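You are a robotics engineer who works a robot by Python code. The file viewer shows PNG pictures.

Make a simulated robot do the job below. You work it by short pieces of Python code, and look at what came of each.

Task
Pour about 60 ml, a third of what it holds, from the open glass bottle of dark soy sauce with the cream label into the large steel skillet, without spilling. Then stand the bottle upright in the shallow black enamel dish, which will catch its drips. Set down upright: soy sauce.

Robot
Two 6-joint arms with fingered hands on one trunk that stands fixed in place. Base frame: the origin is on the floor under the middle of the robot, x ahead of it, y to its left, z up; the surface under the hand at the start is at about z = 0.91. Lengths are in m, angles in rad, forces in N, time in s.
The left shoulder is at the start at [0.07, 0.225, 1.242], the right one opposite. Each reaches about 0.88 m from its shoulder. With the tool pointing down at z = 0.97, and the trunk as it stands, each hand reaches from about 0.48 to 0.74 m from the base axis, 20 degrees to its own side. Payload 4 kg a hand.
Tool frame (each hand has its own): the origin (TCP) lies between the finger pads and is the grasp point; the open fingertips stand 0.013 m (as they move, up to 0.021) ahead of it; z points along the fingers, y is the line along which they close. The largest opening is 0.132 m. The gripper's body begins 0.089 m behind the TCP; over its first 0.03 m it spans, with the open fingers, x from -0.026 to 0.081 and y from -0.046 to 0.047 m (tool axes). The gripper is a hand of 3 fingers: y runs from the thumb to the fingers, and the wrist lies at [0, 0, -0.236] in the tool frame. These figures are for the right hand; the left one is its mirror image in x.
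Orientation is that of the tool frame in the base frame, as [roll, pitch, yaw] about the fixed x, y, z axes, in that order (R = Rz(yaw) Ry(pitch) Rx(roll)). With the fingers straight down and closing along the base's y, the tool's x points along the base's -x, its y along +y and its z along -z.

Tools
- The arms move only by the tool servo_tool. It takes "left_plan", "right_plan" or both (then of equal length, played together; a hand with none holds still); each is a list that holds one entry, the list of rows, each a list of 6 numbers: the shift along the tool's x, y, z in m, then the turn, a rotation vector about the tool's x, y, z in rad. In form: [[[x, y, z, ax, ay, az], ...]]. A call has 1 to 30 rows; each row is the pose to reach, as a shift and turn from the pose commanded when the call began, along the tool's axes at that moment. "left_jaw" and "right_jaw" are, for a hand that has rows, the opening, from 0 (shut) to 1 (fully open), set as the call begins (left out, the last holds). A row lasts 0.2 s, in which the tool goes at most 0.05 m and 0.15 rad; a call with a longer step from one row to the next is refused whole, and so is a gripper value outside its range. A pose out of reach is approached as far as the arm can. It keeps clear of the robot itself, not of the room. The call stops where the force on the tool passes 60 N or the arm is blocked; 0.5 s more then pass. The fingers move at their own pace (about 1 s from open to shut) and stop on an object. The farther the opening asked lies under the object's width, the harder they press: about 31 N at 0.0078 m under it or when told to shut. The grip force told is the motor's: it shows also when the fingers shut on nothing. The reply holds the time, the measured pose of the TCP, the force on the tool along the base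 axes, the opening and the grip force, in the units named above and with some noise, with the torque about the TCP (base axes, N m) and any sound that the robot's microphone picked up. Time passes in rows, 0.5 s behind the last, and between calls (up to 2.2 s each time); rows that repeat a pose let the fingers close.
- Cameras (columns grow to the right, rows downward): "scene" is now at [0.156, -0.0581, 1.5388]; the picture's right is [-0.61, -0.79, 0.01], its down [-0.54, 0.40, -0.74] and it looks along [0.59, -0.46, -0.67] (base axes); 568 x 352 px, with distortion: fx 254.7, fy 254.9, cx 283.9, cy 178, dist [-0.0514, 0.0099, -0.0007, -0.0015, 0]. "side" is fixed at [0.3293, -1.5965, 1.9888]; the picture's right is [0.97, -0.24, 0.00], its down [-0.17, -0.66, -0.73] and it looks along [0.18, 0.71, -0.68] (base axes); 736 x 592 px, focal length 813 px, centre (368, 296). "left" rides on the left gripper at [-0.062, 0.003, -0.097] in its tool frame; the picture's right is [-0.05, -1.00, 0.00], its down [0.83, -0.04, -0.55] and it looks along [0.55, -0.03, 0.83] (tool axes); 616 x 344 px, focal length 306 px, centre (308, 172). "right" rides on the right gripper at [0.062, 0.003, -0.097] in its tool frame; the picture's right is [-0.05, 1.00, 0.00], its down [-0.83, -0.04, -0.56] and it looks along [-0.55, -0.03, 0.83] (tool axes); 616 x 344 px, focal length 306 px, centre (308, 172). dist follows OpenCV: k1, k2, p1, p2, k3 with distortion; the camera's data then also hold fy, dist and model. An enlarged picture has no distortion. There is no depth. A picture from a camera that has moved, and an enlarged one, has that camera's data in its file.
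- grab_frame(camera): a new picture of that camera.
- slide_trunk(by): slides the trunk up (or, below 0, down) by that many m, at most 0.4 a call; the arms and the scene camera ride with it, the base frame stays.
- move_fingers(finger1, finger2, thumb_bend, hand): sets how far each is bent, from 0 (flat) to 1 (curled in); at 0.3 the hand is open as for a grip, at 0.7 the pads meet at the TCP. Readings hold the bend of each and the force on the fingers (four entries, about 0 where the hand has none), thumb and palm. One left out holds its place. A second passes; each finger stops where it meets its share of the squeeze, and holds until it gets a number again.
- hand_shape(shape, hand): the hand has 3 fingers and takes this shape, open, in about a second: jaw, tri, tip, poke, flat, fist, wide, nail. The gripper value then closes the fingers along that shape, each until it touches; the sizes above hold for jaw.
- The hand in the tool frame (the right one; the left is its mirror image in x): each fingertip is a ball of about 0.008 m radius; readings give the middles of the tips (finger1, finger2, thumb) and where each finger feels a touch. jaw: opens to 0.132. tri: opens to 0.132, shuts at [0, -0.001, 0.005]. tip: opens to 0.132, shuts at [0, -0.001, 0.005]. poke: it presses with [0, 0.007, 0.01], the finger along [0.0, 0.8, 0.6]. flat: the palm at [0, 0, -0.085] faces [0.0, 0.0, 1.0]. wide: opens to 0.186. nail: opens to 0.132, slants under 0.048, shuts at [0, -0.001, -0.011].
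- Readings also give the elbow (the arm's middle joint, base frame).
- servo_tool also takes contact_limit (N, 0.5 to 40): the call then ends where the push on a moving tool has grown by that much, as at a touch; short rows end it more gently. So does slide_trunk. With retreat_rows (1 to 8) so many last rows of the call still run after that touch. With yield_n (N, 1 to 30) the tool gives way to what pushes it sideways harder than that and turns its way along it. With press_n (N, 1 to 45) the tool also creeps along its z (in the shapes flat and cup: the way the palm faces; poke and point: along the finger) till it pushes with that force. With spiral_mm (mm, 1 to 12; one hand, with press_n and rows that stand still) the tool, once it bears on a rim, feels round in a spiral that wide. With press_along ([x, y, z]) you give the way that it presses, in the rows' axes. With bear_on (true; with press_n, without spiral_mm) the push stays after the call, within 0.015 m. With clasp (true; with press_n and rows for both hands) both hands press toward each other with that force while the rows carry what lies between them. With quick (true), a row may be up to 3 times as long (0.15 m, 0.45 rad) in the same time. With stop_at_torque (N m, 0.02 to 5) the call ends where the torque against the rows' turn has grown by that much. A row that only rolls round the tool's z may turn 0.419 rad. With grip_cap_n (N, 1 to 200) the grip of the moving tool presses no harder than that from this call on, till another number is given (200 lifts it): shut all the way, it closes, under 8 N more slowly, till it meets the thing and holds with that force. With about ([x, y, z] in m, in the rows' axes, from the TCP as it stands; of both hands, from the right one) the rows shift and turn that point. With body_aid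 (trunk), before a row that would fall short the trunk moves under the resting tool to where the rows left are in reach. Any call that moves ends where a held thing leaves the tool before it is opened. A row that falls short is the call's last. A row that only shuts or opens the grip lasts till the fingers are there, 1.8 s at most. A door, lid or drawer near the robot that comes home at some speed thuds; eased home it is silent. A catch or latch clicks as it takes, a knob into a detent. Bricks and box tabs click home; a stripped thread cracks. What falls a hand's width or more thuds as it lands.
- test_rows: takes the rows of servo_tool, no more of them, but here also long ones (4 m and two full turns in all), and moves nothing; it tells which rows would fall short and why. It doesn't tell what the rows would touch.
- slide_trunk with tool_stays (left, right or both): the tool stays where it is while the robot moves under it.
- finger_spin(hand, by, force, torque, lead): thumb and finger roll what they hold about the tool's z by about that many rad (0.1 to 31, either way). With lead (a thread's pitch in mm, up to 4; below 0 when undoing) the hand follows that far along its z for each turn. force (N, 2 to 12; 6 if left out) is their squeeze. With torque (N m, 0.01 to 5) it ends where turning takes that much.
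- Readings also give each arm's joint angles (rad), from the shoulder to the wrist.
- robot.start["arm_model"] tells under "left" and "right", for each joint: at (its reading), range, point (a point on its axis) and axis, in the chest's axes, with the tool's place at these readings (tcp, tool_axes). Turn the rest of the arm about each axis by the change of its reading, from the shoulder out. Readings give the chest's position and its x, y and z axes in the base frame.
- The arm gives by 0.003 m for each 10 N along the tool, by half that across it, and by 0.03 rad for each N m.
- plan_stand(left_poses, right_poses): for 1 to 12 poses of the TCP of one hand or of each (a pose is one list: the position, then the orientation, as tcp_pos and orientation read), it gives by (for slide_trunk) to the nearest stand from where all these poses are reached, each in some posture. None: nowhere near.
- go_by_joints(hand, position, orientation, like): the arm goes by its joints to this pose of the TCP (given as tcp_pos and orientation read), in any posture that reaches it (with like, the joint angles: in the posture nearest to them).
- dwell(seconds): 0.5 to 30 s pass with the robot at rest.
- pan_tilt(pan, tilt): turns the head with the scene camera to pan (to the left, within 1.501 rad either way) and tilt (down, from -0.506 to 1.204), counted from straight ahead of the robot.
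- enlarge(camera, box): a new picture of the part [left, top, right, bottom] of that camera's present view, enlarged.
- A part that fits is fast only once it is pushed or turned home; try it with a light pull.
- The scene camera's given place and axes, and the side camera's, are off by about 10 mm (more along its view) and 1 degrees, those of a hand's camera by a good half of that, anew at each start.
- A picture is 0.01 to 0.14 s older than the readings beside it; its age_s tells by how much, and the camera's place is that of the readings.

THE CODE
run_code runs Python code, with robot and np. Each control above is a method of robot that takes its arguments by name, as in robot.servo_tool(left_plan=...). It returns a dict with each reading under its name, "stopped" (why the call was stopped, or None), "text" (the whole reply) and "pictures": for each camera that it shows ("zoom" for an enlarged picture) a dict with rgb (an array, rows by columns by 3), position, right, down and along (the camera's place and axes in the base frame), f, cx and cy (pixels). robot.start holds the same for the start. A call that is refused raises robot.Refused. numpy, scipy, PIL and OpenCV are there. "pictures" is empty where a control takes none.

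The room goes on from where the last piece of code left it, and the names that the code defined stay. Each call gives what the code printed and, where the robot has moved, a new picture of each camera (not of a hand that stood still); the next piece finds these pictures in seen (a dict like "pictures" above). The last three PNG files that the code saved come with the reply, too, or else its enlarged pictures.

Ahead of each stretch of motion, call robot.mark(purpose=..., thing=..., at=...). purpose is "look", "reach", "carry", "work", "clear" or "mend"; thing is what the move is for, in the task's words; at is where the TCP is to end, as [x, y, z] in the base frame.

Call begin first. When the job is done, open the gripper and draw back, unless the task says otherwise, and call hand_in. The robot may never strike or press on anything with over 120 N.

Request:
begin()

```text
The code runs in /workdir/runs/start0.
time_s: 0.0
left_tcp_pos: [0.5477, 0.2247, 1.2045]
left_orientation: [-3.14, -0.002, -3.142]
left_ft_force: [-0.6, 0.2, 0.0]
left_moment: [-0.02, -0.02, 0.0]
left_grip_width: 0.1319
left_finger_force: 0.0
left_shape: jaw
left_bend: [0.3, 0.3, 0.3]
left_finger forces: [0.0, 0.1, 0.0, 0.1, 0.0, 0.0]
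left_fingertips: [[-0.0118, 0.0745, 0.0049], [0.0121, 0.0739, 0.0057], [-0.0007, -0.075, 0.0035]]
left_joint angles: [2.784, 0.0, 0.0, 1.566, 0.0, -1.199, 1.571]
left_elbow: [0.2101, 0.2264, 1.5349]
right_tcp_pos: [0.5481, -0.225, 1.2415]
right_orientation: [-3.142, -0.003, 3.141]
right_ft_force: [-0.3, -1.1, 0.2]
right_moment: [-0.01, -0.02, 0.0]
right_grip_width: 0.132
right_finger_force: 0.0
right_shape: jaw
right_bend: [0.3, 0.3, 0.3]
right_finger forces: [0.0, 0.1, 0.0, 0.1, 0.0, 0.0]
right_fingertips: [[0.0116, 0.0737, 0.0051], [-0.0128, 0.0749, 0.005], [-0.0002, -0.0749, 0.004]]
right_joint angles: [2.808, 0.0, 0.0, 1.487, 0.0, -1.304, -1.571]
right_elbow: [0.204, -0.2261, 1.5363]
trunk travel left (down, up): [-0.775, 0.065]
chest position: [0.0238, -0.0001, 1.2418]
chest axes: [[0.9998, 0.0, -0.0191], [0.0, 1.0, 0.0], [0.0191, 0.0, 0.9998]]
head pan, tilt: [-0.654, 0.717]
at 0 s; pictures: scene, right, left, side
```

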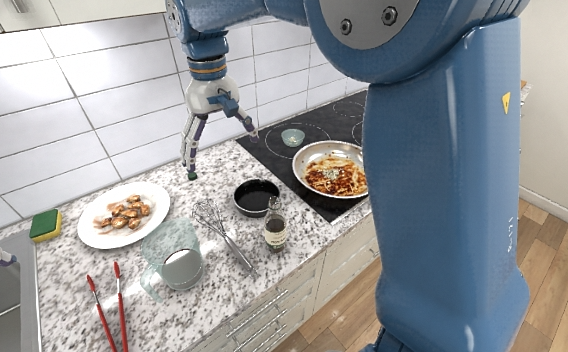

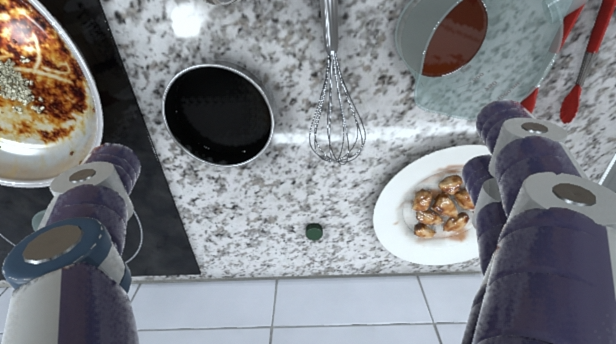

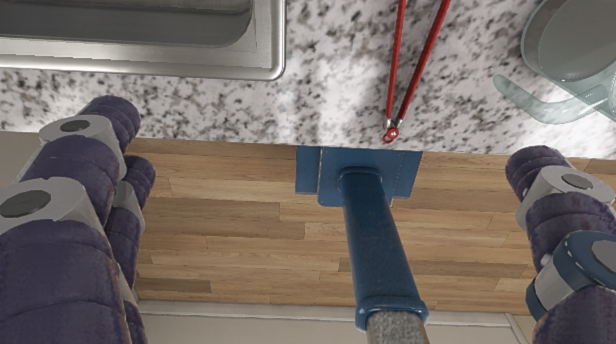

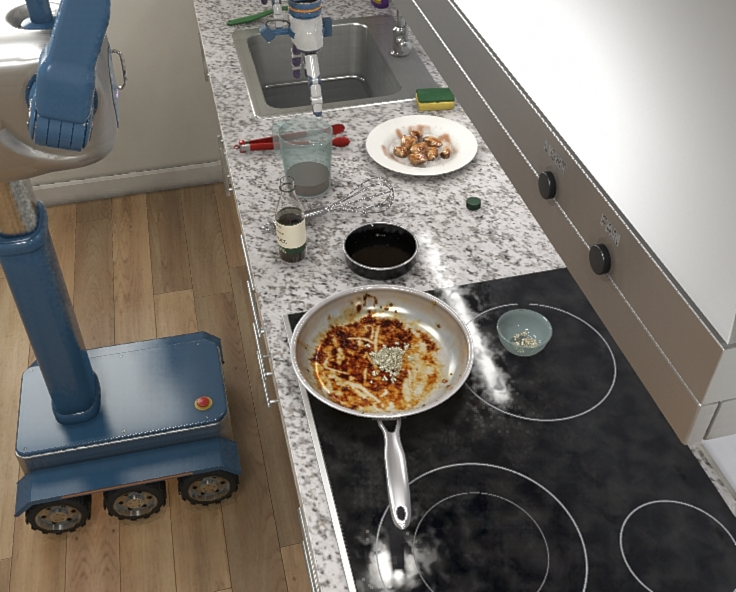

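```python
import numpy as np, json
from PIL import Image
S=robot.start
print(S.keys())
for k,p in S['pictures'].items():
    print(k,{a:(b if a!='rgb' else b.shape) for a,b in p.items()})
print(S['arm_model'])
z1=robot.enlarge(camera='side',box=[240,160,340,280])
z2=robot.enlarge(camera='scene',box=[225,165,315,265])
z3=robot.enlarge(camera='side',box=[270,200,490,440])
for i,z in enumerate([z1,z2,z3]):
    p=z['pictures']['zoom']
    print({a:(b if a!='rgb' else b.shape) for a,b in p.items()})
    Image.fromarray(p['rgb']).save(f'z{i}.png')
```

```text
dict_keys(['stopped', 'text', 'time_s', 'left_tcp_pos', 'left_orientation', 'left_ft_force', 'left_moment', 'left_grip_width', 'left_finger_force', 'left_shape', 'left_bend', 'left_finger forces', 'left_fingertips', 'left_joint angles', 'left_elbow', 'right_tcp_pos', 'right_orientation', 'right_ft_force', 'right_moment', 'right_grip_width', 'right_finger_force', 'right_shape', 'right_bend', 'right_finger forces', 'right_fingertips', 'right_joint angles', 'right_elbow', 'trunk travel left (down, up)', 'chest position', 'chest axes', 'head pan, tilt', 'pictures', 'arm_model'])
scene {'position': array([ 0.156 , -0.0581,  1.5388]), 'right': array([-0.6081, -0.7938,  0.0117]), 'down': array([-0.5362,  0.3998, -0.7434]), 'along': array([ 0.5855, -0.4583, -0.6687]), 'f': 254.7, 'cx': 283.9, 'cy': 178.0, 'fy': 254.9, 'dist': array([-0.0514,  0.0099, -0.0007, -0.0015,  0.    ]), 'model': 'radial', 'age_s': 0.043, 'rgb': (352, 568, 3)}
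right {'position': array([ 0.4843, -0.2205,  1.3385]), 'right': array([ 5.260e-02,  9.986e-01, -9.000e-04]), 'down': array([ 0.832 , -0.0433,  0.5531]), 'along': array([ 0.5523, -0.0299, -0.8331]), 'f': 305.7, 'cx': 308.0, 'cy': 172.0, 'age_s': 0.017, 'rgb': (344, 616, 3)}
left {'position': array([0.6094, 0.2276, 1.3014]), 'right': array([ 5.120e-02, -9.987e-01, -8.000e-04]), 'down': array([-0.8296, -0.043 ,  0.5567]), 'along': array([-0.556 , -0.0279, -0.8307]), 'f': 305.7, 'cx': 308.0, 'cy': 172.0, 'age_s': 0.016, 'rgb': (344, 616, 3)}
side {'position': array([ 0.3293, -1.5965,  1.9888]), 'right': array([ 0.9697, -0.2445,  0.    ]), 'down': array([-0.1661, -0.6588, -0.7337]), 'along': array([ 0.1794,  0.7115, -0.6794]), 'f': 813.3, 'cx': 368.0, 'cy': 296.0, 'age_s': 0.063, 'rgb': (592, 736, 3)}
{'left': {'at': [2.78363, 0.0, 0.0, 1.56626, 0.0, -1.19974, 1.5708], 'range': [[-1.15192, 2.96706], [-0.40143, 2.56563], [0.0, 0.0], [0.03491, 2.51327], [-2.86234, 2.86234], [-2.00713, 2.00713], [-3.00197, 3.00197]], 'point': [[0.0462, 0.155, 0.0013], [0.0462, 0.225, 0.0013], [0.0784, 0.225, 0.0926], [0.1817, 0.225, 0.2956], [0.2875, 0.225, 0.2906], [0.4914, 0.225, 0.2198], [0.4935, 0.225, 0.1648]], 'axis': [[0.0, -1.0, 0.0], [-0.9431, 0.0, 0.3324], [0.0, 0.0, 0.0], [0.0, 1.0, 0.0], [-0.9447, 0.0, 0.328], [0.0, -1.0, 0.0], [-0.0368, 0.0, 0.9993]], 'slides': [False, False, False, False, False, False, False], 'tcp': [0.5001, 0.225, -0.0164], 'tool_axes': [[-0.9993, 0.0, -0.0368], [0.0, 1.0, 0.0], [0.0368, 0.0, -0.9993]]}, 'right': {'at': [2.80858, 0.0, 0.0, 1.48737, 0.0, -1.30341, -1.5708], 'range': [[-1.15192, 2.96706], [-0.40143, 2.56563], [0.0, 0.0], [0.03491, 2.51327], [-2.86234, 2.86234], [-2.00713, 2.00713], [-3.00197, 3.00197]], 'point': [[0.0462, -0.155, 0.0013], [0.0462,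 -0.225, 0.0013], [0.0761, -0.225, 0.0934], [0.1743, -0.225, 0.2989], [0.2801, -0.225, 0.3049], [0.4902, -0.225, 0.2556], [0.4923, -0.225, 0.2006]], 'axis': [[0.0, -1.0, 0.0], [0.9512, 0.0, -0.3087], [0.0, 0.0, 0.0], [0.0, 1.0, 0.0], [0.9736, 0.0, -0.2284], [0.0, -1.0, 0.0], [0.0369, 0.0, -0.9993]], 'slides': [False, False, False, False, False, False, False], 'tcp': [0.4989, -0.225, 0.0194], 'tool_axes': [[-0.9993, 0.0, -0.0369], [0.0, 1.0, 0.0], [0.0369, 0.0, -0.9993]]}}
{'position': array([ 0.3293, -1.5965,  1.9888]), 'right': array([ 0.9697, -0.2445,  0.    ]), 'down': array([-0.1661, -0.6588, -0.7337]), 'along': array([ 0.1794,  0.7115, -0.6794]), 'f': 4012.0, 'cx': 752.8, 'cy': 670.9, 'age_s': 0.063, 'rgb': (592, 736, 3)}
{'position': array([ 0.156 , -0.0581,  1.5388]), 'right': array([-0.6081, -0.7938,  0.0117]), 'down': array([-0.5362,  0.3998, -0.7434]), 'along': array([ 0.5855, -0.4583, -0.6687]), 'f': 887.9, 'cx': 332.6, 'cy': 45.1, 'age_s': 0.043, 'rgb': (351, 568, 3)}
{'position': array([ 0.3293, -1.5965,  1.9888]), 'right': array([ 0.9697, -0.2445,  0.    ]), 'down': array([-0.1661, -0.6588, -0.7337]), 'along': array([ 0.1794,  0.7115, -0.6794]), 'f': 2006.0, 'cx': 338.4, 'cy': 236.8, 'age_s': 0.063, 'rgb': (592, 736, 3)}
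at 0 s; pictures: z0.png, z1.png, z2.png
```

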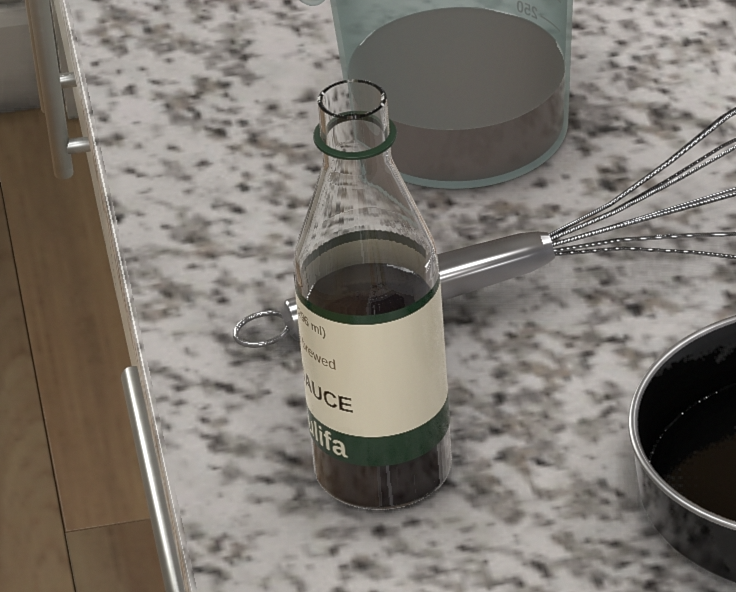

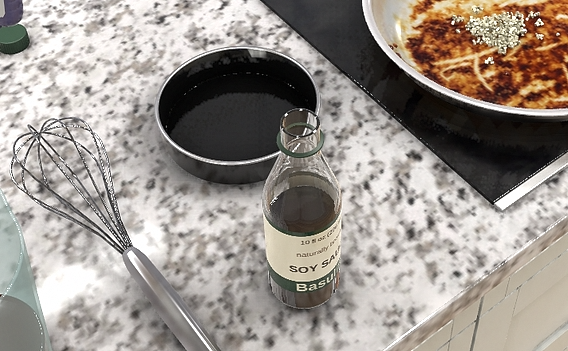

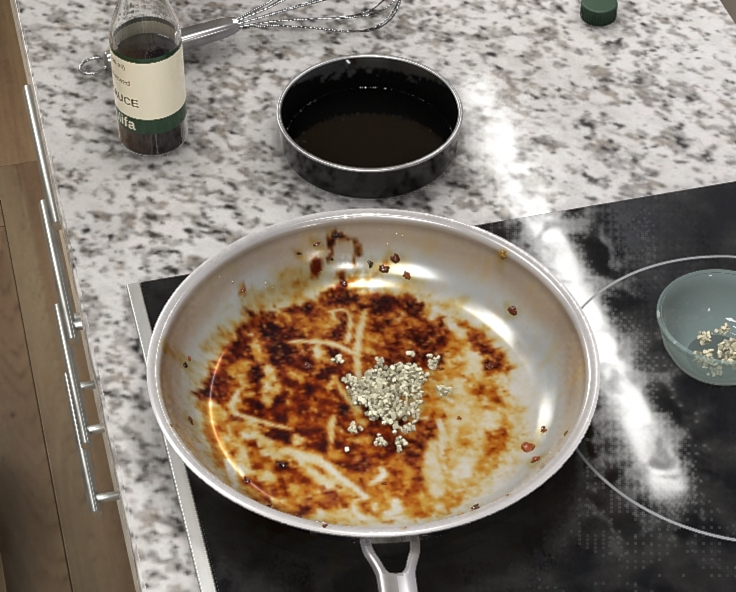

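```python
import cv2
def ray(p,u,v):
    if 'dist' in p and p.get('dist') is not None:
        K=np.array([[p['f'],0,p['cx']],[0,p.get('fy',p['f']),p['cy']],[0,0,1]])
        q=cv2.undistortPoints(np.array([[[u,v]]],float),K,np.array(p['dist']))[0,0]
    else: q=((u-p['cx'])/p['f'],(v-p['cy'])/p['f'])
    d=np.array(p['right'])*q[0]+np.array(p['down'])*q[1]+np.array(p['along'])
    return np.array(p['position']),d/np.linalg.norm(d)
def onz(p,u,v,z):
    o,d=ray(p,u,v); return o+d*(z-o[2])/d[2]
def tri(*obs):
    A=np.zeros((3,3));b=np.zeros(3);R=[]
    for p,u,v in obs:
        o,d=ray(p,u,v);M=np.eye(3)-np.outer(d,d);A+=M;b+=M@o;R.append((o,M))
    x=np.linalg.solve(A,b)
    return x,[float(np.linalg.norm(M@(x-o))) for o,M in R]
def proj(p,X):
    X=np.atleast_2d(X)-np.array(p['position'])
    c=np.stack([X@np.array(p['right']),X@np.array(p['down']),X@np.array(p['along'])],1)
    if 'dist' in p and p.get('dist') is not None:
        K=np.array([[p['f'],0,p['cx']],[0,p.get('fy',p['f']),p['cy']],[0,0,1]])
        return cv2.projectPoints(c,np.zeros(3),np.zeros(3),K,np.array(p['dist']))[0][:,0]
    return np.stack([p['cx']+p['f']*c[:,0]/c[:,2],p['cy']+p['f']*c[:,1]/c[:,2]],1)
np.set_printoptions(precision=4,suppress=True)
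P=S['pictures']; Z1,Z2,Z3=[z['pictures']['zoom'] for z in (z1,z2,z3)]
print('mouth',tri((Z1,352.5,100),(Z2,300,123)))
print('ring',tri((Z1,355,136),(Z2,300,140)))
print('dish rim',tri((Z3,370,113),(Z2,238,105)), tri((Z3,370,113),(P['right'],218,114)),tri((Z2,238,105),(P['right'],218,114)))
print('cap',tri((P['side'],473.5,201),(P['right'],314,232),(Z2,11,34)))
print('base',onz(Z1,382,462,0.91),onz(Z2,303,282,0.91))
print('garlic',tri((Z3,390,392),(Z2,497,30),(P['right'],10,83)))
z4=robot.enlarge(camera='right',box=[130,0,330,180])
z5=robot.enlarge(camera='scene',box=[250,190,300,256])
z6=robot.enlarge(camera='scene',box=[280,120,380,220])
for i,z in enumerate([z4,z5,z6]):
    p=z['pictures']['zoom']
    print({a:(b if a!='rgb' else b.shape) for a,b in p.items()})
    Image.fromarray(p['rgb']).save(f'z{i}.png')
```

```text
mouth (array([ 0.4967, -0.2987,  1.0903]), [0.0014497356759224731, 0.0014497356759226119])
ring (array([ 0.4966, -0.2984,  1.0732]), [0.0015059291491533089, 0.0015059291491532313])
dish rim (array([ 0.6714, -0.3498,  0.933 ]), [0.0009453760567842423, 0.0009453760567840709]) (array([ 0.659 , -0.3573,  0.9344]), [0.01056413849698938, 0.010564138496989341]) (array([ 0.63  , -0.3335,  0.9819]), [0.007045813907395296, 0.007045813907395276])
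cap (array([ 0.9154, -0.2271,  0.9124]), [0.002251189574628926, 0.008273272788930244, 0.006173032122604128])
base [ 0.4949 -0.3037  0.91  ] [ 0.4914 -0.2938  0.91  ]
garlic (array([ 0.6052, -0.6411,  0.917 ]), [0.0038750011013228432, 0.00848063805675499, 0.010814229605005856])
{'position': array([ 0.4843, -0.2205,  1.3385]), 'right': array([ 0.0526,  0.9986, -0.0009]), 'down': array([ 0.832 , -0.0433,  0.5531]), 'along': array([ 0.5523, -0.0299, -0.8331]), 'f': 584.2, 'cx': 457.1, 'cy': 328.7, 'age_s': 0.017, 'rgb': (344, 616, 3)}
{'position': array([ 0.156 , -0.0581,  1.5388]), 'right': array([-0.6081, -0.7938,  0.0117]), 'down': array([-0.5362,  0.3998, -0.7434]), 'along': array([ 0.5855, -0.4583, -0.6687]), 'f': 1347.5, 'cx': 331.0, 'cy': -63.7, 'age_s': 0.043, 'rgb': (351, 568, 3)}
{'position': array([ 0.156 , -0.0581,  1.5388]), 'right': array([-0.6081, -0.7938,  0.0117]), 'down': array([-0.5362,  0.3998, -0.7434]), 'along': array([ 0.5855, -0.4583, -0.6687]), 'f': 885.7, 'cx': 121.6, 'cy': 203.6, 'age_s': 0.043, 'rgb': (351, 568, 3)}
at 0 s; pictures: z0.png, z1.png, z2.png
```

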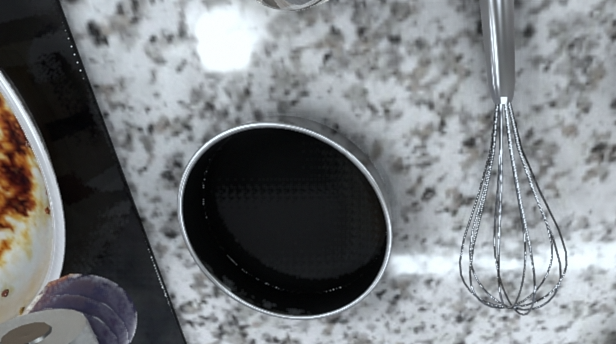

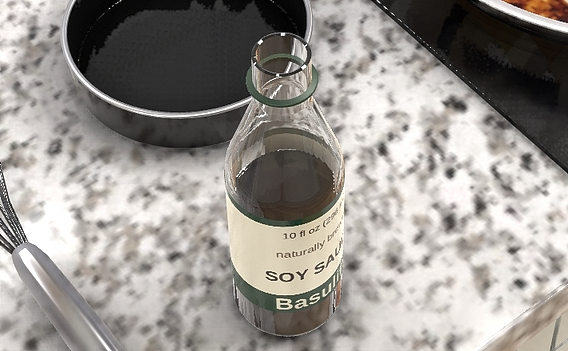

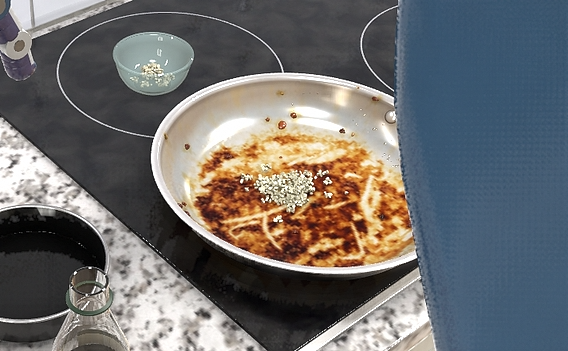

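```python
from scipy.spatial.transform import Rotation as Rot
from PIL import ImageDraw
def pose(r,h='right'):
    return np.array(r[h+'_tcp_pos']),Rot.from_euler('xyz',r[h+'_orientation']).as_matrix()
pr,Rr=pose(S); pl,Rl=pose(S,'left')
tipsR=pr+np.array(S['right_fingertips'])@Rr.T
tipsL=pl+np.array(S['left_fingertips'])@Rl.T
print(tipsR,tipsL)
def zoom(cam,box):
    return robot.enlarge(camera=cam,box=box)['pictures']['zoom']
def draw(p,pts,name,s=1,r=3,col='red'):
    im=Image.fromarray(p['rgb']); im=im.resize((im.width*s,im.height*s),Image.LANCZOS); d=ImageDraw.Draw(im)
    if len(pts):
      for u,v in proj(p,np.array(pts)):
        u=(u+.5)*s-.5;v=(v+.5)*s-.5
        d.ellipse([u-r,v-r,u+r,v+r],outline=col)
    im.save(name)
A=zoom('scene',[165,80,275,190]); B=zoom('side',[240,0,360,125]); C=zoom('scene',[0,230,60,290])
draw(A,tipsR,'a.png',2); draw(B,np.vstack([tipsR,tipsL]),'b.png',1);draw(C,tipsL,'c.png',1)
print(proj(A,tipsR),proj(B,tipsR),proj(B,tipsL),proj(C,tipsL))
```

```text
[[ 0.5365 -0.1513  1.2365]
 [ 0.5609 -0.1501  1.2365]
 [ 0.5482 -0.2999  1.2375]] [[0.5595 0.2992 1.1995]
 [0.5356 0.2986 1.1987]
 [0.5484 0.1497 1.2011]]
[[211.9444 284.4414]
 [193.5316 264.214 ]
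 [413.7682 190.0354]] [[317.6752 340.324 ]
 [375.8093 331.9961]
 [416.0688 514.2136]] [[209.6383 -13.6428]
 [162.4361  -6.8941]
 [235.2378 111.1773]] [[-789.9796  532.5191]
 [-831.2477  634.1824]
 [ 107.888   181.7112]]
at 0 s; pictures: a.png, b.png, c.png
```

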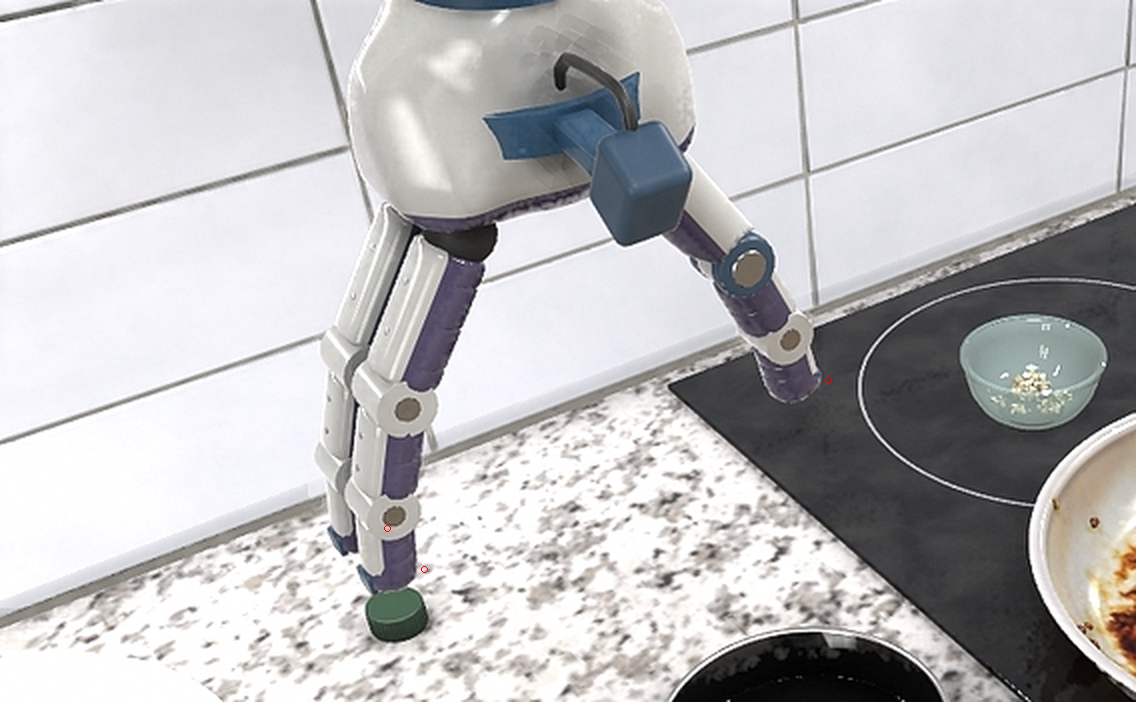

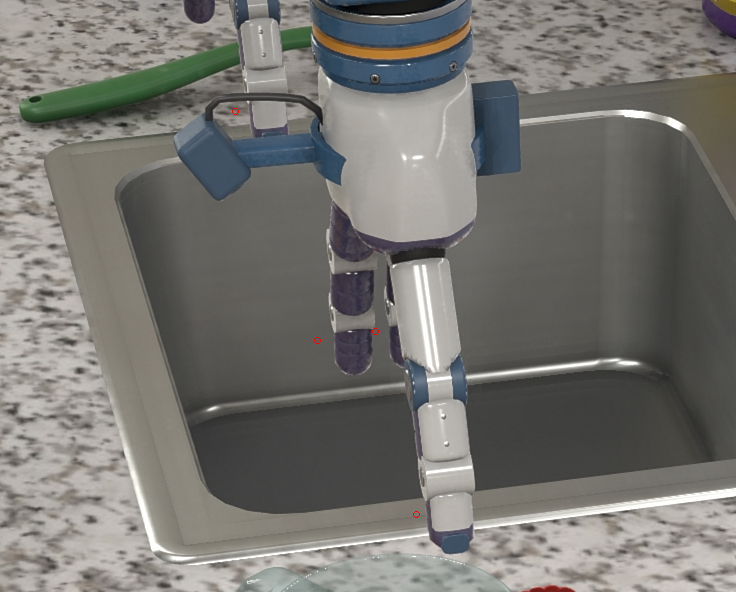

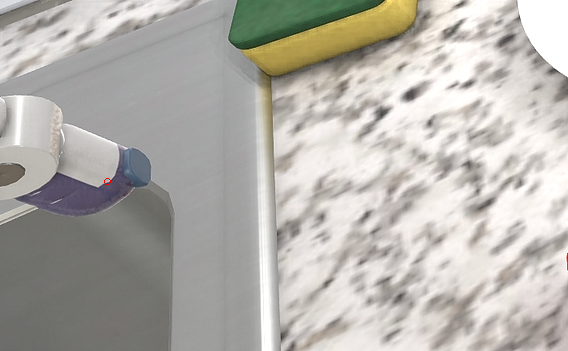

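```python
def sheet(items,name,half=12,tile=260,cols=5):
    # items: (cam,u,v) ; returns list of zoom dicts w/ crop mapping
    rows=(len(items)+cols-1)//cols
    im=Image.new('RGB',(cols*tile,rows*tile)); out=[]
    for i,(cam,u,v) in enumerate(items):
        H,W=P[cam]['rgb'].shape[:2]
        l=int(np.clip(u-half,0,W-2*half));t=int(np.clip(v-half,0,H-2*half))
        z=zoom(cam,[l,t,l+2*half,t+2*half]); h,w=z['rgb'].shape[:2]
        x0=(w-h)//2
        crop=Image.fromarray(z['rgb'][:,x0:x0+h]).resize((tile,tile),Image.LANCZOS)
        s=tile/h; ox=(i%cols)*tile; oy=(i//cols)*tile
        q={k:z[k] for k in('position','right','down','along')}
        q.update(f=z['f']*s,cx=(z['cx']-x0)*s+ox,cy=z['cy']*s+oy,cam=cam)
        im.paste(crop,(ox,oy)); out.append(q)
    im.save(name); return out
items=[('side',286,314),('scene',330,222),('side',566,267),('scene',235,140),('right',200,275),
('side',473,203),('scene',193,176),('right',314,232),('side',268,226),('scene',254,274),
('side',326,209),('scene',221,236),('right',332,53),('side',240,148),('left',392,133),
('side',482-0,360),('scene',335,160),('side',433,381),('scene',314,157),('right',40,108)]
SH=sheet(items,'a.png')
```

```text
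at 0 s; pictures: a.png
```

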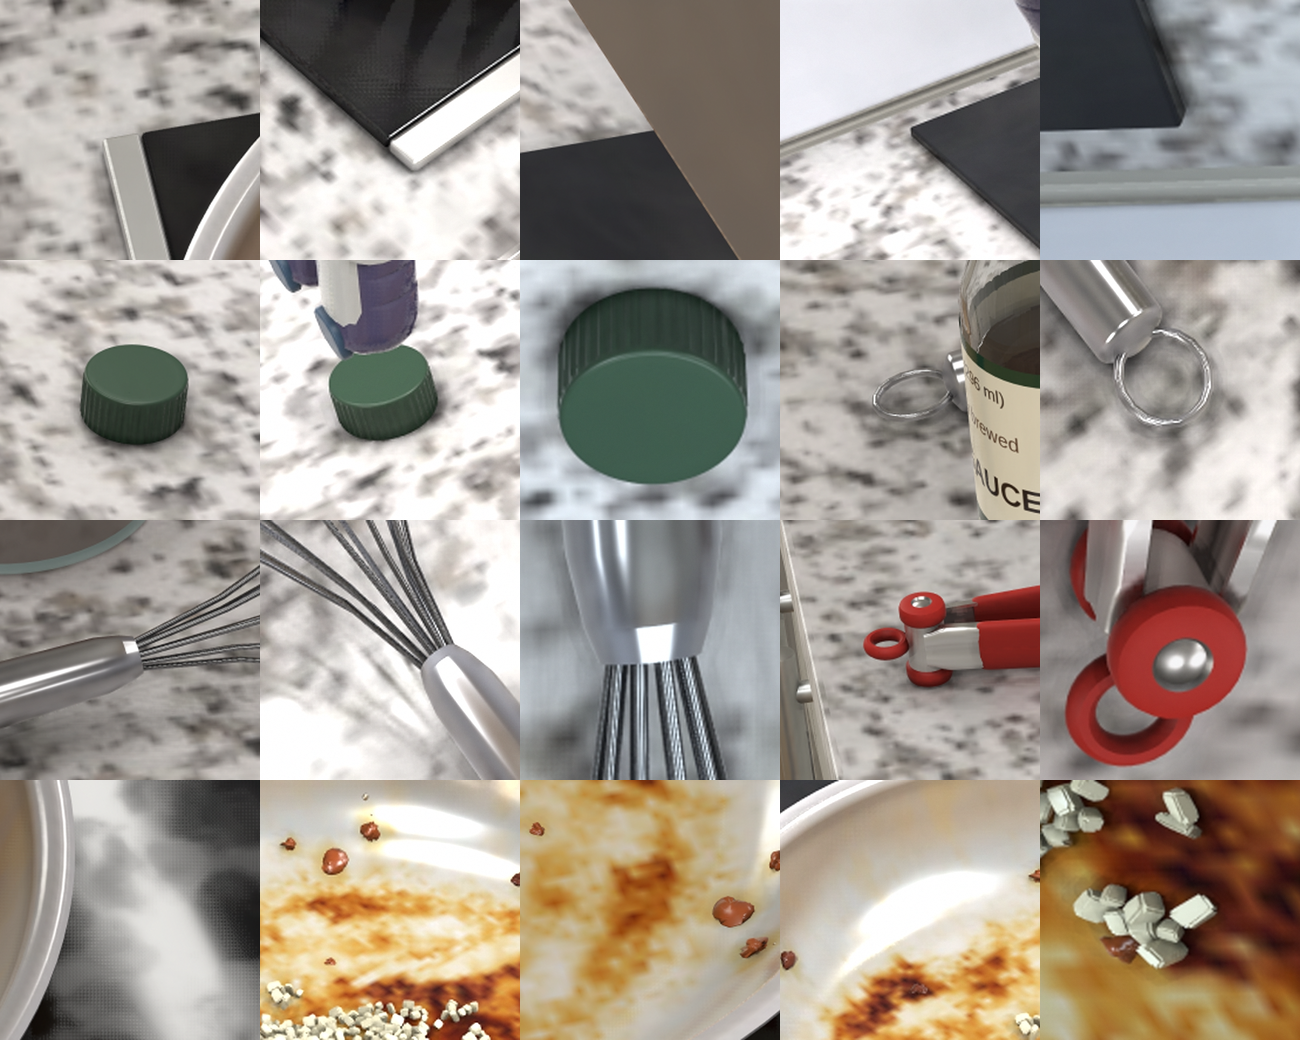

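```python
from scipy.optimize import least_squares
def tag(p,cam): p=dict(p); p['cam']=cam; return p
Z1=tag(Z1,'side');Z2=tag(Z2,'scene');Z3=tag(Z3,'side');A=tag(A,'scene');B=tag(B,'side');C=tag(C,'scene')
Z4=tag(z4['pictures']['zoom'],'right');Z5=tag(z5['pictures']['zoom'],'scene');Z6=tag(z6['pictures']['zoom'],'scene')
for k in P: P[k]['cam']=k
def corr(p,c):
    # c: 6-vector in camera axes (shift, rotvec)
    Rc=np.stack([p['right'],p['down'],p['along']],1)
    U,_,Vt=np.linalg.svd(Rc);Rc=U@Vt
    R2=Rc@Rot.from_rotvec(c[3:]).as_matrix()
    q=dict(p);q.update(position=np.array(p['position'])+Rc@c[:3],right=R2[:,0],down=R2[:,1],along=R2[:,2]);return q
tracks={
 'hobF':[(SH[0],105,139,3),(SH[1],413,165,3)],
 'hobB':[(SH[3],912,128,3),(SH[4],1180,126,3)],
 'cap':[(SH[5],135,374,2),(SH[6],381,374,2),(SH[7],653,417,3)],
 'wring':[(SH[8],912,394,2),(SH[9],1163,377,2)],
 'wj':[(SH[10],139,654,3),(SH[11],440,662,5),(SH[12],652,655,8)],
 'tong':[(SH[13],921,602,2),(SH[14],1183,665,3)],
 'drop':[(SH[16],335,861,2),(SH[17],733,912,2)],
 'drop2':[(SH[16],370,830,2),(SH[17],755,946,2)],
 'mouth':[(Z1,352.5,100,1.5),(Z5,281.5,55,1.5)],
 'dish':[(Z3,370,112,2),(Z2,238,104,2),(Z4,286,219,3)],
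}
known=[(tipsR[0],A,391/2,569/2,2.5),(tipsR[2],A,793/2,380/2,2.5),(tipsR[0],B,352,357,3),(tipsR[2],B,451,531,3),(tipsL[2],C,112,181,7)]
cams=['scene','side','right','left']
sig={'scene':[.007,.007,.012]+[.012]*3,'side':[.007,.007,.012]+[.012]*3,'right':[.004,.004,.007]+[.007]*3,'left':[.004,.004,.007]+[.007]*3}
names=list(tracks)
def unpack(x): return {c:x[6*i:6*i+6] for i,c in enumerate(cams)},{n:x[24+3*i:27+3*i] for i,n in enumerate(names)}
def res(x):
    c,X=unpack(x);r=[]
    for k in cams:r+=list(c[k]/sig[k])
    for n in names:
        for p,u,v,s in tracks[n]: r+=list((proj(corr(p,c[p['cam']]),X[n])[0]-[u,v])/s)
    for Xk,p,u,v,s in known: r+=list((proj(corr(p,c[p['cam']]),Xk)[0]-[u,v])/s)
    r.append((X['hobF'][2]-X['hobB'][2])/0.002)
    return np.array(r)
x0=np.concatenate([np.zeros(24)]+[tri(*[(p,u,v) for p,u,v,s in tracks[n]])[0] for n in names])
sol=least_squares(res,x0);CC,XX=unpack(sol.x)
cov=np.linalg.inv(sol.jac.T@sol.jac);sd=unpack(np.sqrt(np.diag(cov)))
print(sol.cost,np.round(sol.fun,1))
for k in cams:print(k,CC[k],sd[0][k])
for n in names:print(n,XX[n],sd[1][n])
```

```text
8.196891274436295 [ 1.6 -0.1 -0.7 -0.4  0.1  0.8 -0.7 -0.2 -0.6  0.2 -0.4 -0.1  0.5  0.6
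  0.4  0.   0.2 -0.4 -0.2  0.6  0.2 -0.5 -0.2  0.1 -0.3  0.2 -0.2 -0.2
 -0.3 -0.  -0.1 -0.1  0.2 -0.2  0.1  0.   0.  -0.2  0.1 -0.   0.   0.
  0.2  0.1 -0.1 -0.5  0.2 -0.4  0.1  0.  -0.   0.1 -0.  -0.  -0.   0.
  0.1  0.1  0.1 -0.1  0.  -0.   0.   0.  -1.3  0.5  0.3  0.4  0.2  2.3
  0.7  0.2  0.2 -0.1  0.1  0.  -0.  -0.2 -0.6  0.   0. ]
scene [ 0.011  -0.0005 -0.0087 -0.0046  0.001   0.0099] [0.003  0.0029 0.0024 0.0051 0.0055 0.0035]
side [-0.0048 -0.0013 -0.0075  0.002  -0.0053 -0.0007] [0.0053 0.0057 0.0081 0.0038 0.0037 0.0052]
right [ 0.0019  0.0026  0.0028  0.0001  0.0014 -0.0025] [0.0024 0.0028 0.0028 0.0054 0.0053 0.0047]
left [-0.0009  0.0026  0.0017 -0.0032 -0.0013  0.0007] [0.0039 0.003  0.0068 0.0062 0.0069 0.007 ]
hobF [ 0.4298 -0.4761  0.9156] [0.0025 0.0025 0.0022]
hobB [ 1.0191 -0.4746  0.9155] [0.0069 0.0042 0.003 ]
cap [ 0.9016 -0.2281  0.9259] [0.0027 0.0025 0.003 ]
wring [ 0.4456 -0.2001  0.9187] [0.0019 0.0015 0.002 ]
wj [ 0.5775 -0.1931  0.9349] [0.002  0.0018 0.0022]
tong [0.4312 0.1098 0.9465] [0.0019 0.0045 0.0033]
drop [ 0.6768 -0.7168  0.9232] [0.003  0.0037 0.0029]
drop2 [ 0.6765 -0.734   0.9298] [0.003  0.0037 0.003 ]
mouth [ 0.4818 -0.3001  1.0992] [0.0013 0.0014 0.0013]
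dish [ 0.654  -0.3514  0.9433] [0.0024 0.0024 0.0026]
at 0 s; pictures: none, as the robot has not moved
```

```python
def cz(cam,box):
    return corr(tag(zoom(cam,box),cam),CC[cam])
def cg(cam):
    return corr(tag(robot.grab_frame(camera=cam)['pictures'][cam],cam),CC[cam])
T1=cz('side',[266,172,316,212]); T2=cz('side',[266,198,316,238]); T3=cz('side',[266,226,316,266])
for i,t in enumerate([T1,T2,T3]): Image.fromarray(t['rgb']).save(f'z{i}.png'); print(t['f'],t['cx'],t['cy'])
```

```text
11971.1 1501.4 1826.9
11971.1 1501.4 1444.2
11971.1 1501.4 1032.0
at 0 s; pictures: z0.png, z1.png, z2.png
```

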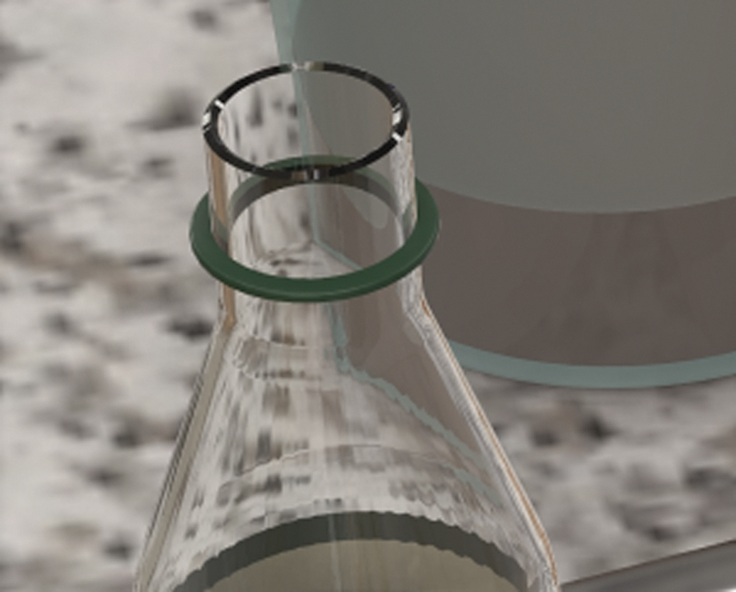

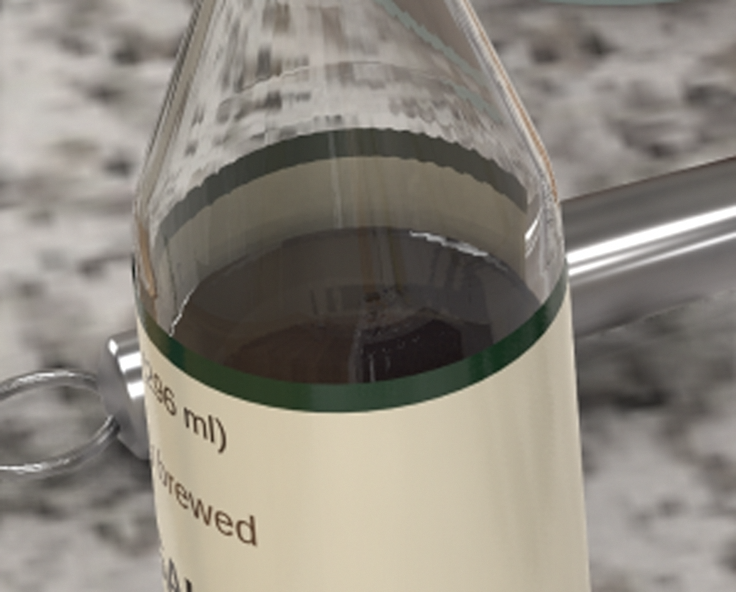

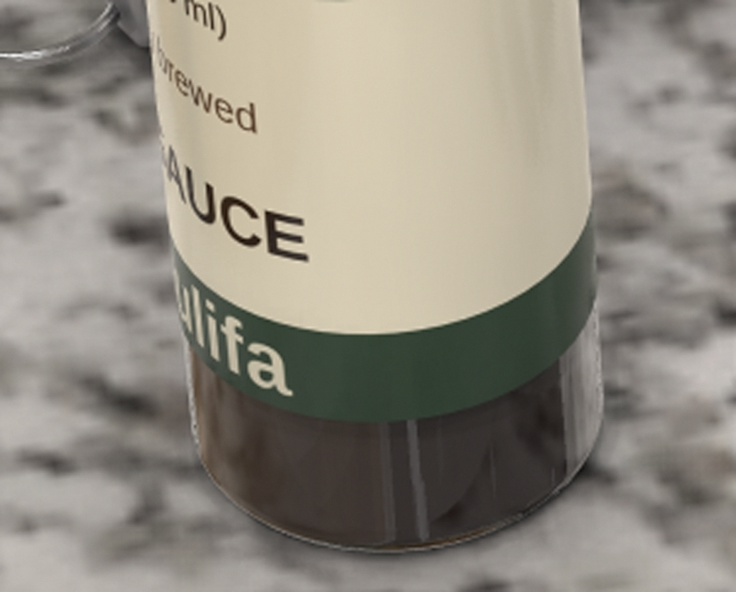

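```python
def circ(c,r,n=360,ax=(0,0,1)):
    ax=np.array(ax,float);ax/=np.linalg.norm(ax)
    e1=np.cross(ax,[0,1,0] if abs(ax[1])<.9 else [1,0,0]);e1/=np.linalg.norm(e1);e2=np.cross(ax,e1)
    t=np.linspace(0,2*np.pi,n,endpoint=False)
    return np.array(c)+r*(np.outer(np.cos(t),e1)+np.outer(np.sin(t),e2))
def cres(p,c,r,pts,ax=(0,0,1)):
    q=proj(p,circ(c,r,240,ax)); out=[]
    for u in np.array(pts,float):
        i=np.argmin(((q-u)**2).sum(1)); t=q[(i+1)%len(q)]-q[i-1]; t/=np.linalg.norm(t)
        out.append((u-q[i])[0]*t[1]-(u-q[i])[1]*t[0])
    return np.array(out)
bx,by=XX['mouth'][:2]
def fitzr(p,pts,z0,r0,fixr=False):
    if fixr:
        s=least_squares(lambda x:cres(p,[bx,by,x[0]],r0,pts),[z0],diff_step=1e-4); return s.x,s.fun
    s=least_squares(lambda x:cres(p,[bx,by,x[0]],x[1],pts),[z0,r0],x_scale=[1e-3,1e-3]); return s.x,np.round(s.fun,1)
print('mouth outer',fitzr(T1,[(203,122),(410,119),(306,61),(306,180)],1.099,.0135))
print('mouth inner',fitzr(T1,[(217,122),(396,119),(306,70),(306,171)],1.099,.0115))
print('ring',fitzr(T1,[(190,231),(440,226),(315,300),(315,155)],1.08,.0165))
print('label top',fitzr(T2,[(345,383),(360,128),(170,338),(530,322),(200,192),(500,170)],1.01,.029))
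print('liquid',fitzr(T2,[(365,227),(250,252),(480,256),(180,318),(535,308)],1.0,.026))
print('label bottom',fitzr(T3,[(380,421),(250,394),(550,366),(480,404)],.935,.029))
print('bottom',fitzr(T3,[(395,553),(230,497),(570,490),(310,541),(490,537)],.912,.027))
# silhouette radii: distance of rays to the axis
def sil(p,u,v):
    o,d=ray(p,u,v); n=np.cross(d,[0,0,1]);n/=np.linalg.norm(n); dist=(o-np.array([bx,by,0]))@n
    t=((np.array([bx,by])-o[:2])@d[:2])/(d[:2]@d[:2]); return round(dist,4),round((o+t*d)[2],4)
for p,u,v in[(T1,208,170),(T1,415,170),(T1,218,315),(T1,424,295),(T1,180,440),(T1,497,440),(T2,134,205),(T2,560,190),(T2,133,270),(T2,568,265),(T2,158,500),(T2,585,500),(T3,172,230),(T3,593,200),(T3,192,420),(T3,604,410)]: print(u,v,sil(p,u,v))
```

```text
mouth outer (array([1.0998, 0.0135]), array([-0. ,  0.4, -0.3, -0.4]))
mouth inner (array([1.0997, 0.0116]), array([-0.5, -0. ,  0.5,  0.4]))
ring (array([1.0829, 0.0164]), array([-0.5,  0.8, -0.4, -0.2]))
label top (array([1.0146, 0.0281]), array([ 4.8, -8.3, -4. , -2.5,  7.9,  2.1]))
liquid (array([1.0016, 0.0247]), array([-0.8, -2.1,  4.2, -1.8,  0.6]))
label bottom (array([0.9381, 0.0292]), array([ 0.3,  0.4, -0.2, -0.4]))
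bottom (array([0.9133, 0.0281]), array([ 0.4,  2.2, -3.6,  2.5, -1.5]))
208 170 (np.float64(-0.0134), np.float64(1.0931))
415 170 (np.float64(0.0135), np.float64(1.0908))
218 315 (np.float64(-0.0138), np.float64(1.0701))
424 295 (np.float64(0.0134), np.float64(1.0709))
180 440 (np.float64(-0.0204), np.float64(1.0505))
497 440 (np.float64(0.0216), np.float64(1.0467))
134 205 (np.float64(-0.0284), np.float64(1.0271))
560 190 (np.float64(0.0288), np.float64(1.0242))
133 270 (np.float64(-0.0294), np.float64(1.0163))
568 265 (np.float64(0.0292), np.float64(1.0116))
158 500 (np.float64(-0.0291), np.float64(0.9769))
585 500 (np.float64(0.0292), np.float64(0.9712))
172 230 (np.float64(-0.0291), np.float64(0.9519))
593 200 (np.float64(0.0293), np.float64(0.9514))
192 420 (np.float64(-0.029), np.float64(0.9176))
604 410 (np.float64(0.0287), np.float64(0.9135))
at 0 s; pictures: none, as the robot has not moved
```

```python
cZ3=corr(Z3,CC['side']);cZ6=corr(Z6,CC['scene']);cZ2=corr(Z2,CC['scene']);cZ4=corr(Z4,CC['right']);cPR=corr(P['right'],CC['right'])
def fitc(obs,x0):
    s=least_squares(lambda x:np.concatenate([cres(p,x[:3],x[3],pts) for p,pts in obs]),x0,x_scale=1e-3);return s.x,np.round(s.fun,1)
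print('skillet',fitc([(cZ3,[(147,378),(599,370),(370,209),(385,537),(200,272),(540,470),(215,485),(530,258)]),(cZ6,[(151,155),(280,73),(330,275),(200,235),(185,100)]),(cPR,[(103,125),(30,187),(75,50)])],[.57,-.64,.96,.14]))
print('dish',fitc([(cZ3,[(277,115),(463,112),(370,54),(370,171)]),(cZ2,[(155,110),(240,46),(235,164)]),(cZ4,[(178,205),(392,232),(265,123),(305,318)])],[.654,-.351,.943,.07]))
print('handle',onz(corr(P['side'],CC['side']),391,425,.96),onz(corr(P['side'],CC['side']),402,525,1.0))
cS=corr(P['scene'],CC['scene']);cD=corr(P['side'],CC['side'])
print('jug',tri((cS,170,240),(cD,305,128)),onz(cD,309,185,.912))
print('hood knobs',onz(cD,547,184,1.6),onz(cD,600,259,1.6))
AM=S['arm_model']['right']
Rch=np.array(S['chest axes']).T; pch=np.array(S['chest position'])
Rfix=Rot.from_rotvec([0,0.0195,0]).as_matrix()
def fk(q,dz=0,full=False):
    R=np.eye(3);t=np.zeros(3);pts=[]
    for i in range(7):
        p=np.array(AM['point'][i]);pts.append(R@p+t)
        if i==2: continue
        a=np.array(AM['axis'][i]);a/=np.linalg.norm(a)
        Ri=Rot.from_rotvec(a*(q[i]-AM['at'][i])).as_matrix()
        t=t+R@(p-Ri@p);R=R@Ri
    W=lambda p:Rfix@(pch+[0,0,dz]+Rch@p)
    T=W(R@np.array(AM['tcp'])+t);RT=Rfix@Rch@R@np.array(AM['tool_axes']).T
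    return (T,RT,[W(p) for p in pts]) if full else (T,RT)
print(fk(S['right_joint angles']))
idx=[0,1,3,4,5,6];lo=np.array(AM['range'])[idx,0];hi=np.array(AM['range'])[idx,1]
def q7(x):return np.array([x[0],x[1],0,x[2],x[3],x[4],x[5]])
def ik(p,R,q0,dz=0,bounded=True):
    def f(x):
        T,RT=fk(q7(x),dz);return np.concatenate([(T-p)*3,Rot.from_matrix(RT@R.T).as_rotvec()])
    x0=np.array(q0)[idx]
    s=least_squares(f,np.clip(x0,lo+1e-4,hi-1e-4),bounds=(lo,hi)) if bounded else least_squares(f,x0)
    return q7(s.x),np.linalg.norm(s.fun)
def side_R(yaw,pitch=0,roll=0):
    R0=np.array([[0,0,1],[0,-1,0],[1,0,0]],float) # x up, y right, z ahead
    return Rot.from_euler('z',yaw,degrees=True).as_matrix()@Rot.from_euler('y',pitch,degrees=True).as_matrix()@R0@Rot.from_euler('z',roll,degrees=True).as_matrix()
rng=np.random.default_rng(0)
def allik(p,R,dz,n=12):
    out=[]
    for k in range(n):
        q,e=ik(p,R,q7(rng.uniform(lo,hi)),dz)
        if e<1e-3 and not any(np.abs(q-o).max()<.02 for o in out): out.append(q)
    return out
for dz in(0,-.1,-.2):
  for yaw in(20,0,-20,-40):
    for q in allik(np.array([.482,-.3,.986]),side_R(yaw),dz,8): print(dz,yaw,np.round(q,2),np.round(fk(q,dz,True)[2][3],2))
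```

```text
skillet (array([ 0.5812, -0.6455,  0.9664,  0.1582]), array([-2. , -3. , -0. , -3.9,  4. ,  7.4,  0.2,  0.6, -0.5, -1.9, -0.5,
        0.1, -1.1, -1.9, -0.8,  1.1]))
dish (array([ 0.6564, -0.3514,  0.9456,  0.0763]), array([-1.2, -0.5, -0.2, -0.3,  0.2, -0.8,  0.1,  0.3, -0.1,  0.9,  1. ]))
handle [ 0.5526 -0.8146  0.96  ] [ 0.5132 -1.0166  1.    ]
jug (array([ 0.5584, -0.062 ,  1.0619]), [0.002306433723893566, 0.002306433723893682]) [ 0.5612 -0.0597  0.912 ]
hood knobs [ 0.6046 -1.0858  1.6   ] [ 0.6044 -1.1866  1.6   ]
(array([ 0.5472, -0.2251,  1.2411]), array([[-1.    , -0.0002, -0.0025],
       [-0.0002,  1.    , -0.    ],
       [ 0.0025,  0.    , -1.    ]]))
0 20 [ 2.08  1.41  0.    2.21 -1.46  1.07  1.03] [ 0.15 -0.54  1.24]
0 20 [ 2.25  1.73  0.    2.21  1.54 -0.75 -2.13] [ 0.07 -0.54  1.19]
0 20 [ 2.09  1.42  0.    2.21  1.68 -1.06 -2.11] [ 0.15 -0.54  1.24]
0 20 [ 2.25  1.73  0.    2.21 -1.6   0.75  1.01] [ 0.07 -0.54  1.19]
0 0 [ 1.79  0.65  0.    2.34  2.44 -1.98 -2.05] [ 0.35 -0.42  1.26]
0 0 [ 2.47  2.49  0.    2.34 -1.17  0.43  0.09] [-0.05 -0.42  1.02]
0 0 [ 1.79  0.65  0.    2.34 -0.7   1.98  1.1 ] [ 0.35 -0.42  1.26]
at 0 s; pictures: none, as the robot has not moved
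```

```python
import time
# fast FK/IK with analytic Jacobian
PT=np.array(AM['point']);AX=np.array([np.array(a)/max(np.linalg.norm(a),1e-9) for a in AM['axis']]);AT=np.array(AM['at']);TCP0=np.array(AM['tcp']);TA=np.array(AM['tool_axes']).T
U,_,Vt=np.linalg.svd(TA);TA=U@Vt
U,_,Vt=np.linalg.svd(Rch);Rch=U@Vt
def rod(a,th):
    K=np.array([[0,-a[2],a[1]],[a[2],0,-a[0]],[-a[1],a[0],0]]);return np.eye(3)+np.sin(th)*K+(1-np.cos(th))*K@K
def fkJ(q,dz=0):
    R=Rfix@Rch;t=Rfix@(pch+[0,0,dz]);ps=[];axs=[]
    for i in idx:
        ps.append(R@PT[i]+t);axs.append(R@AX[i])
        Ri=rod(AX[i],q[i]-AT[i]);t=t+R@(PT[i]-Ri@PT[i]);R=R@Ri
    T=R@TCP0+t;ps=np.array(ps);axs=np.array(axs)
    return T,R@TA,np.vstack([np.cross(axs,T-ps).T,axs.T]),ps
def ik2(p,R,q0,dz=0,it=60):
    q=np.array(q0,float)
    for k in range(it):
        T,RT,J,_=fkJ(q,dz);e=np.concatenate([p-T,Rot.from_matrix(R@RT.T).as_rotvec()*.3]);J=J.copy();J[3:]*=.3
        n=np.linalg.norm(e)
        if n<1e-5:break
        d=J.T@np.linalg.solve(J@J.T+(1e-5+.02*n*n)*np.eye(6),e);m=np.abs(d).max()
        q[idx]+=d*min(1,.4/m)
    return q,n
def marg(q): return min((q[idx]-lo).min(),(hi-q[idx]).min())
def show(p,R,dz,seeds=([2.2,.6,0,2,2.2,-1.5,-2],)):
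    for s in seeds:
        q,e=ik2(p,R,s,dz)
        if e<1e-3: return str(np.round(q[idx],2))+' m%.2f'%marg(q)+' smin %.3f'%np.linalg.svd(fkJ(q,dz)[2]*np.array([1,1,1,.3,.3,.3])[:,None])[1][-1]
    return '--'
for dz in(0.06,0,-.06):
  for pitch in (0,15):
    for yaw in(40,30,20,10,0,-10):
        print('grasp',dz,pitch,yaw,show(np.array([.482,-.3,.986]),side_R(yaw,pitch),dz))
for dz in(0.06,0,-.1):
  for pitch in (0,15):
    for yaw in(40,20,0,-20):
        print('dish',dz,pitch,yaw,show(np.array([.656,-.351,.99]),side_R(yaw,pitch),dz))
```

```text
grasp 0.06 0 40 [ 1.76  0.99  1.83  1.49 -1.41 -1.72] m0.59 smin 0.063
grasp 0.06 0 30 [ 1.73  0.96  1.94  1.7  -1.49 -1.87] m0.52 smin 0.060
grasp 0.06 0 20 [ 1.67  0.85  2.03  1.94 -1.66 -1.97] m0.35 smin 0.063
grasp 0.06 0 10 [ 1.61  0.67  2.11  2.23 -1.89 -1.98] m0.11 smin 0.066
grasp 0.06 0 0 [ 1.57  0.45  2.15  2.61 -2.11 -1.85] m-0.10 smin 0.063
grasp 0.06 0 -10 [ 1.55  0.2   2.17  3.11 -2.2  -1.58] m-0.24 smin 0.061
grasp 0.06 15 40 --
grasp 0.06 15 30 --
grasp 0.06 15 20 [ 2.05  1.3   2.21  1.91 -0.94 -2.18] m0.31 smin 0.023
grasp 0.06 15 10 [ 1.9   0.97  2.28  2.22 -1.38 -2.17] m0.23 smin 0.041
grasp 0.06 15 0 [ 1.8   0.64  2.33  2.58 -1.73 -2.  ] m0.18 smin 0.049
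grasp 0.06 15 -10 [ 1.76  0.29  2.35  3.04 -1.91 -1.68] m-0.17 smin 0.052
grasp 0 0 40 --
grasp 0 0 30 --
grasp 0 0 20 [ 2.09  1.42  2.21  1.68 -1.06 -2.11] m0.30 smin 0.012
grasp 0 0 10 [ 1.89  1.01  2.29  2.05 -1.58 -2.17] m0.23 smin 0.036
grasp 0 0 0 [ 1.79  0.65  2.34  2.44 -1.98 -2.05] m0.02 smin 0.045
grasp 0 0 -10 [ 1.74  0.29  2.36  3.   -2.2  -1.7 ] m-0.19 smin 0.044
grasp 0 15 40 --
grasp 0 15 30 --
grasp 0 15 20 --
grasp 0 15 10 --
grasp 0 15 0 [ 2.09  1.01  2.49  2.48 -1.46 -2.32] m0.02 smin 0.025
grasp 0 15 -10 [ 1.98  0.43  2.51  2.96 -1.85 -1.84] m-0.10 smin 0.036
grasp -0.06 0 40 --
grasp -0.06 0 30 --
grasp -0.06 0 20 --
grasp -0.06 0 10 --
grasp -0.06 0 0 [ 2.08  1.06  2.5   2.26 -1.63 -2.35] m0.01 smin 0.022
grasp -0.06 0 -10 [ 1.97  0.43  2.52  2.87 -2.13 -1.87] m-0.12 smin 0.031
grasp -0.06 15 40 --
grasp -0.06 15 30 --
grasp -0.06 15 20 --
grasp -0.06 15 10 --
grasp -0.06 15 0 --
grasp -0.06 15 -10 [ 2.26  0.66  2.65  2.91 -1.69 -2.09] m-0.14 smin 0.023
dish 0.06 0 40 [ 1.6   0.63  1.19  1.79 -1.48 -1.19] m0.53 smin 0.087
dish 0.06 0 20 [ 1.7   0.6   1.53  2.19 -1.44 -1.5 ] m0.56 smin 0.111
dish 0.06 0 0 [ 1.72  0.42  1.71  2.73 -1.57 -1.63] m0.14 smin 0.117
dish 0.06 0 -20 [ 1.71  0.15  1.73  3.34 -1.61 -1.58] m-0.48 smin 0.125
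dish 0.06 15 40 [ 1.83  0.71  1.37  1.57 -1.12 -1.17] m0.89 smin 0.093
dish 0.06 15 20 [ 1.92  0.69  1.68  2.1  -1.05 -1.55] m0.76 smin 0.106
dish 0.06 15 0 [ 1.92  0.49  1.85  2.71 -1.23 -1.71] m0.15 smin 0.110
dish 0.06 15 -20 [ 1.9   0.19  1.87  3.33 -1.31 -1.63] m-0.47 smin 0.117
dish 0 0 40 [ 1.83  0.73  1.37  1.66 -1.36 -1.21] m0.64 smin 0.091
dish 0 0 20 [ 1.93  0.72  1.69  2.09 -1.31 -1.56] m0.70 smin 0.101
dish 0 0 0 [ 1.92  0.51  1.86  2.66 -1.5  -1.71] m0.20 smin 0.101
dish 0 0 -20 [ 1.9   0.18  1.89  3.32 -1.59 -1.62] m-0.46 smin 0.110
dish 0 15 40 [ 2.06  0.81  1.5   1.43 -0.98 -1.12] m0.91 smin 0.093
dish 0 15 20 [ 2.16  0.82  1.8   2.04 -0.87 -1.6 ] m0.71 smin 0.090
dish 0 15 0 [ 2.13  0.59  1.97  2.7  -1.12 -1.81] m0.16 smin 0.097
dish 0 15 -20 [ 2.09  0.22  1.99  3.33 -1.26 -1.69] m-0.47 smin 0.106
dish -0.1 0 40 [ 2.22  0.9   1.56  1.43 -1.1  -1.13] m0.75 smin 0.083
dish -0.1 0 20 [ 2.33  0.94  1.88  1.96 -0.97 -1.64] m0.64 smin 0.075
dish -0.1 0 0 [ 2.28  0.68  2.06  2.61 -1.28 -1.88] m0.25 smin 0.079
dish -0.1 0 -20 [ 2.21  0.23  2.08  3.3  -1.49 -1.72] m-0.44 smin 0.092
dish -0.1 15 40 [ 2.43  0.95  1.63  1.13 -0.74 -0.88] m0.54 smin 0.075
dish -0.1 15 20 [ 2.55  1.02  1.93  2.   -0.5  -1.68] m0.41 smin 0.054
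dish -0.1 15 0 [ 2.49  0.74  2.1   2.79 -0.88 -2.03] m0.08 smin 0.078
dish -0.1 15 -20 [ 2.41  0.27  2.13  3.37 -1.11 -1.82] m-0.51 smin 0.095
at 0 s; pictures: none, as the robot has not moved
```

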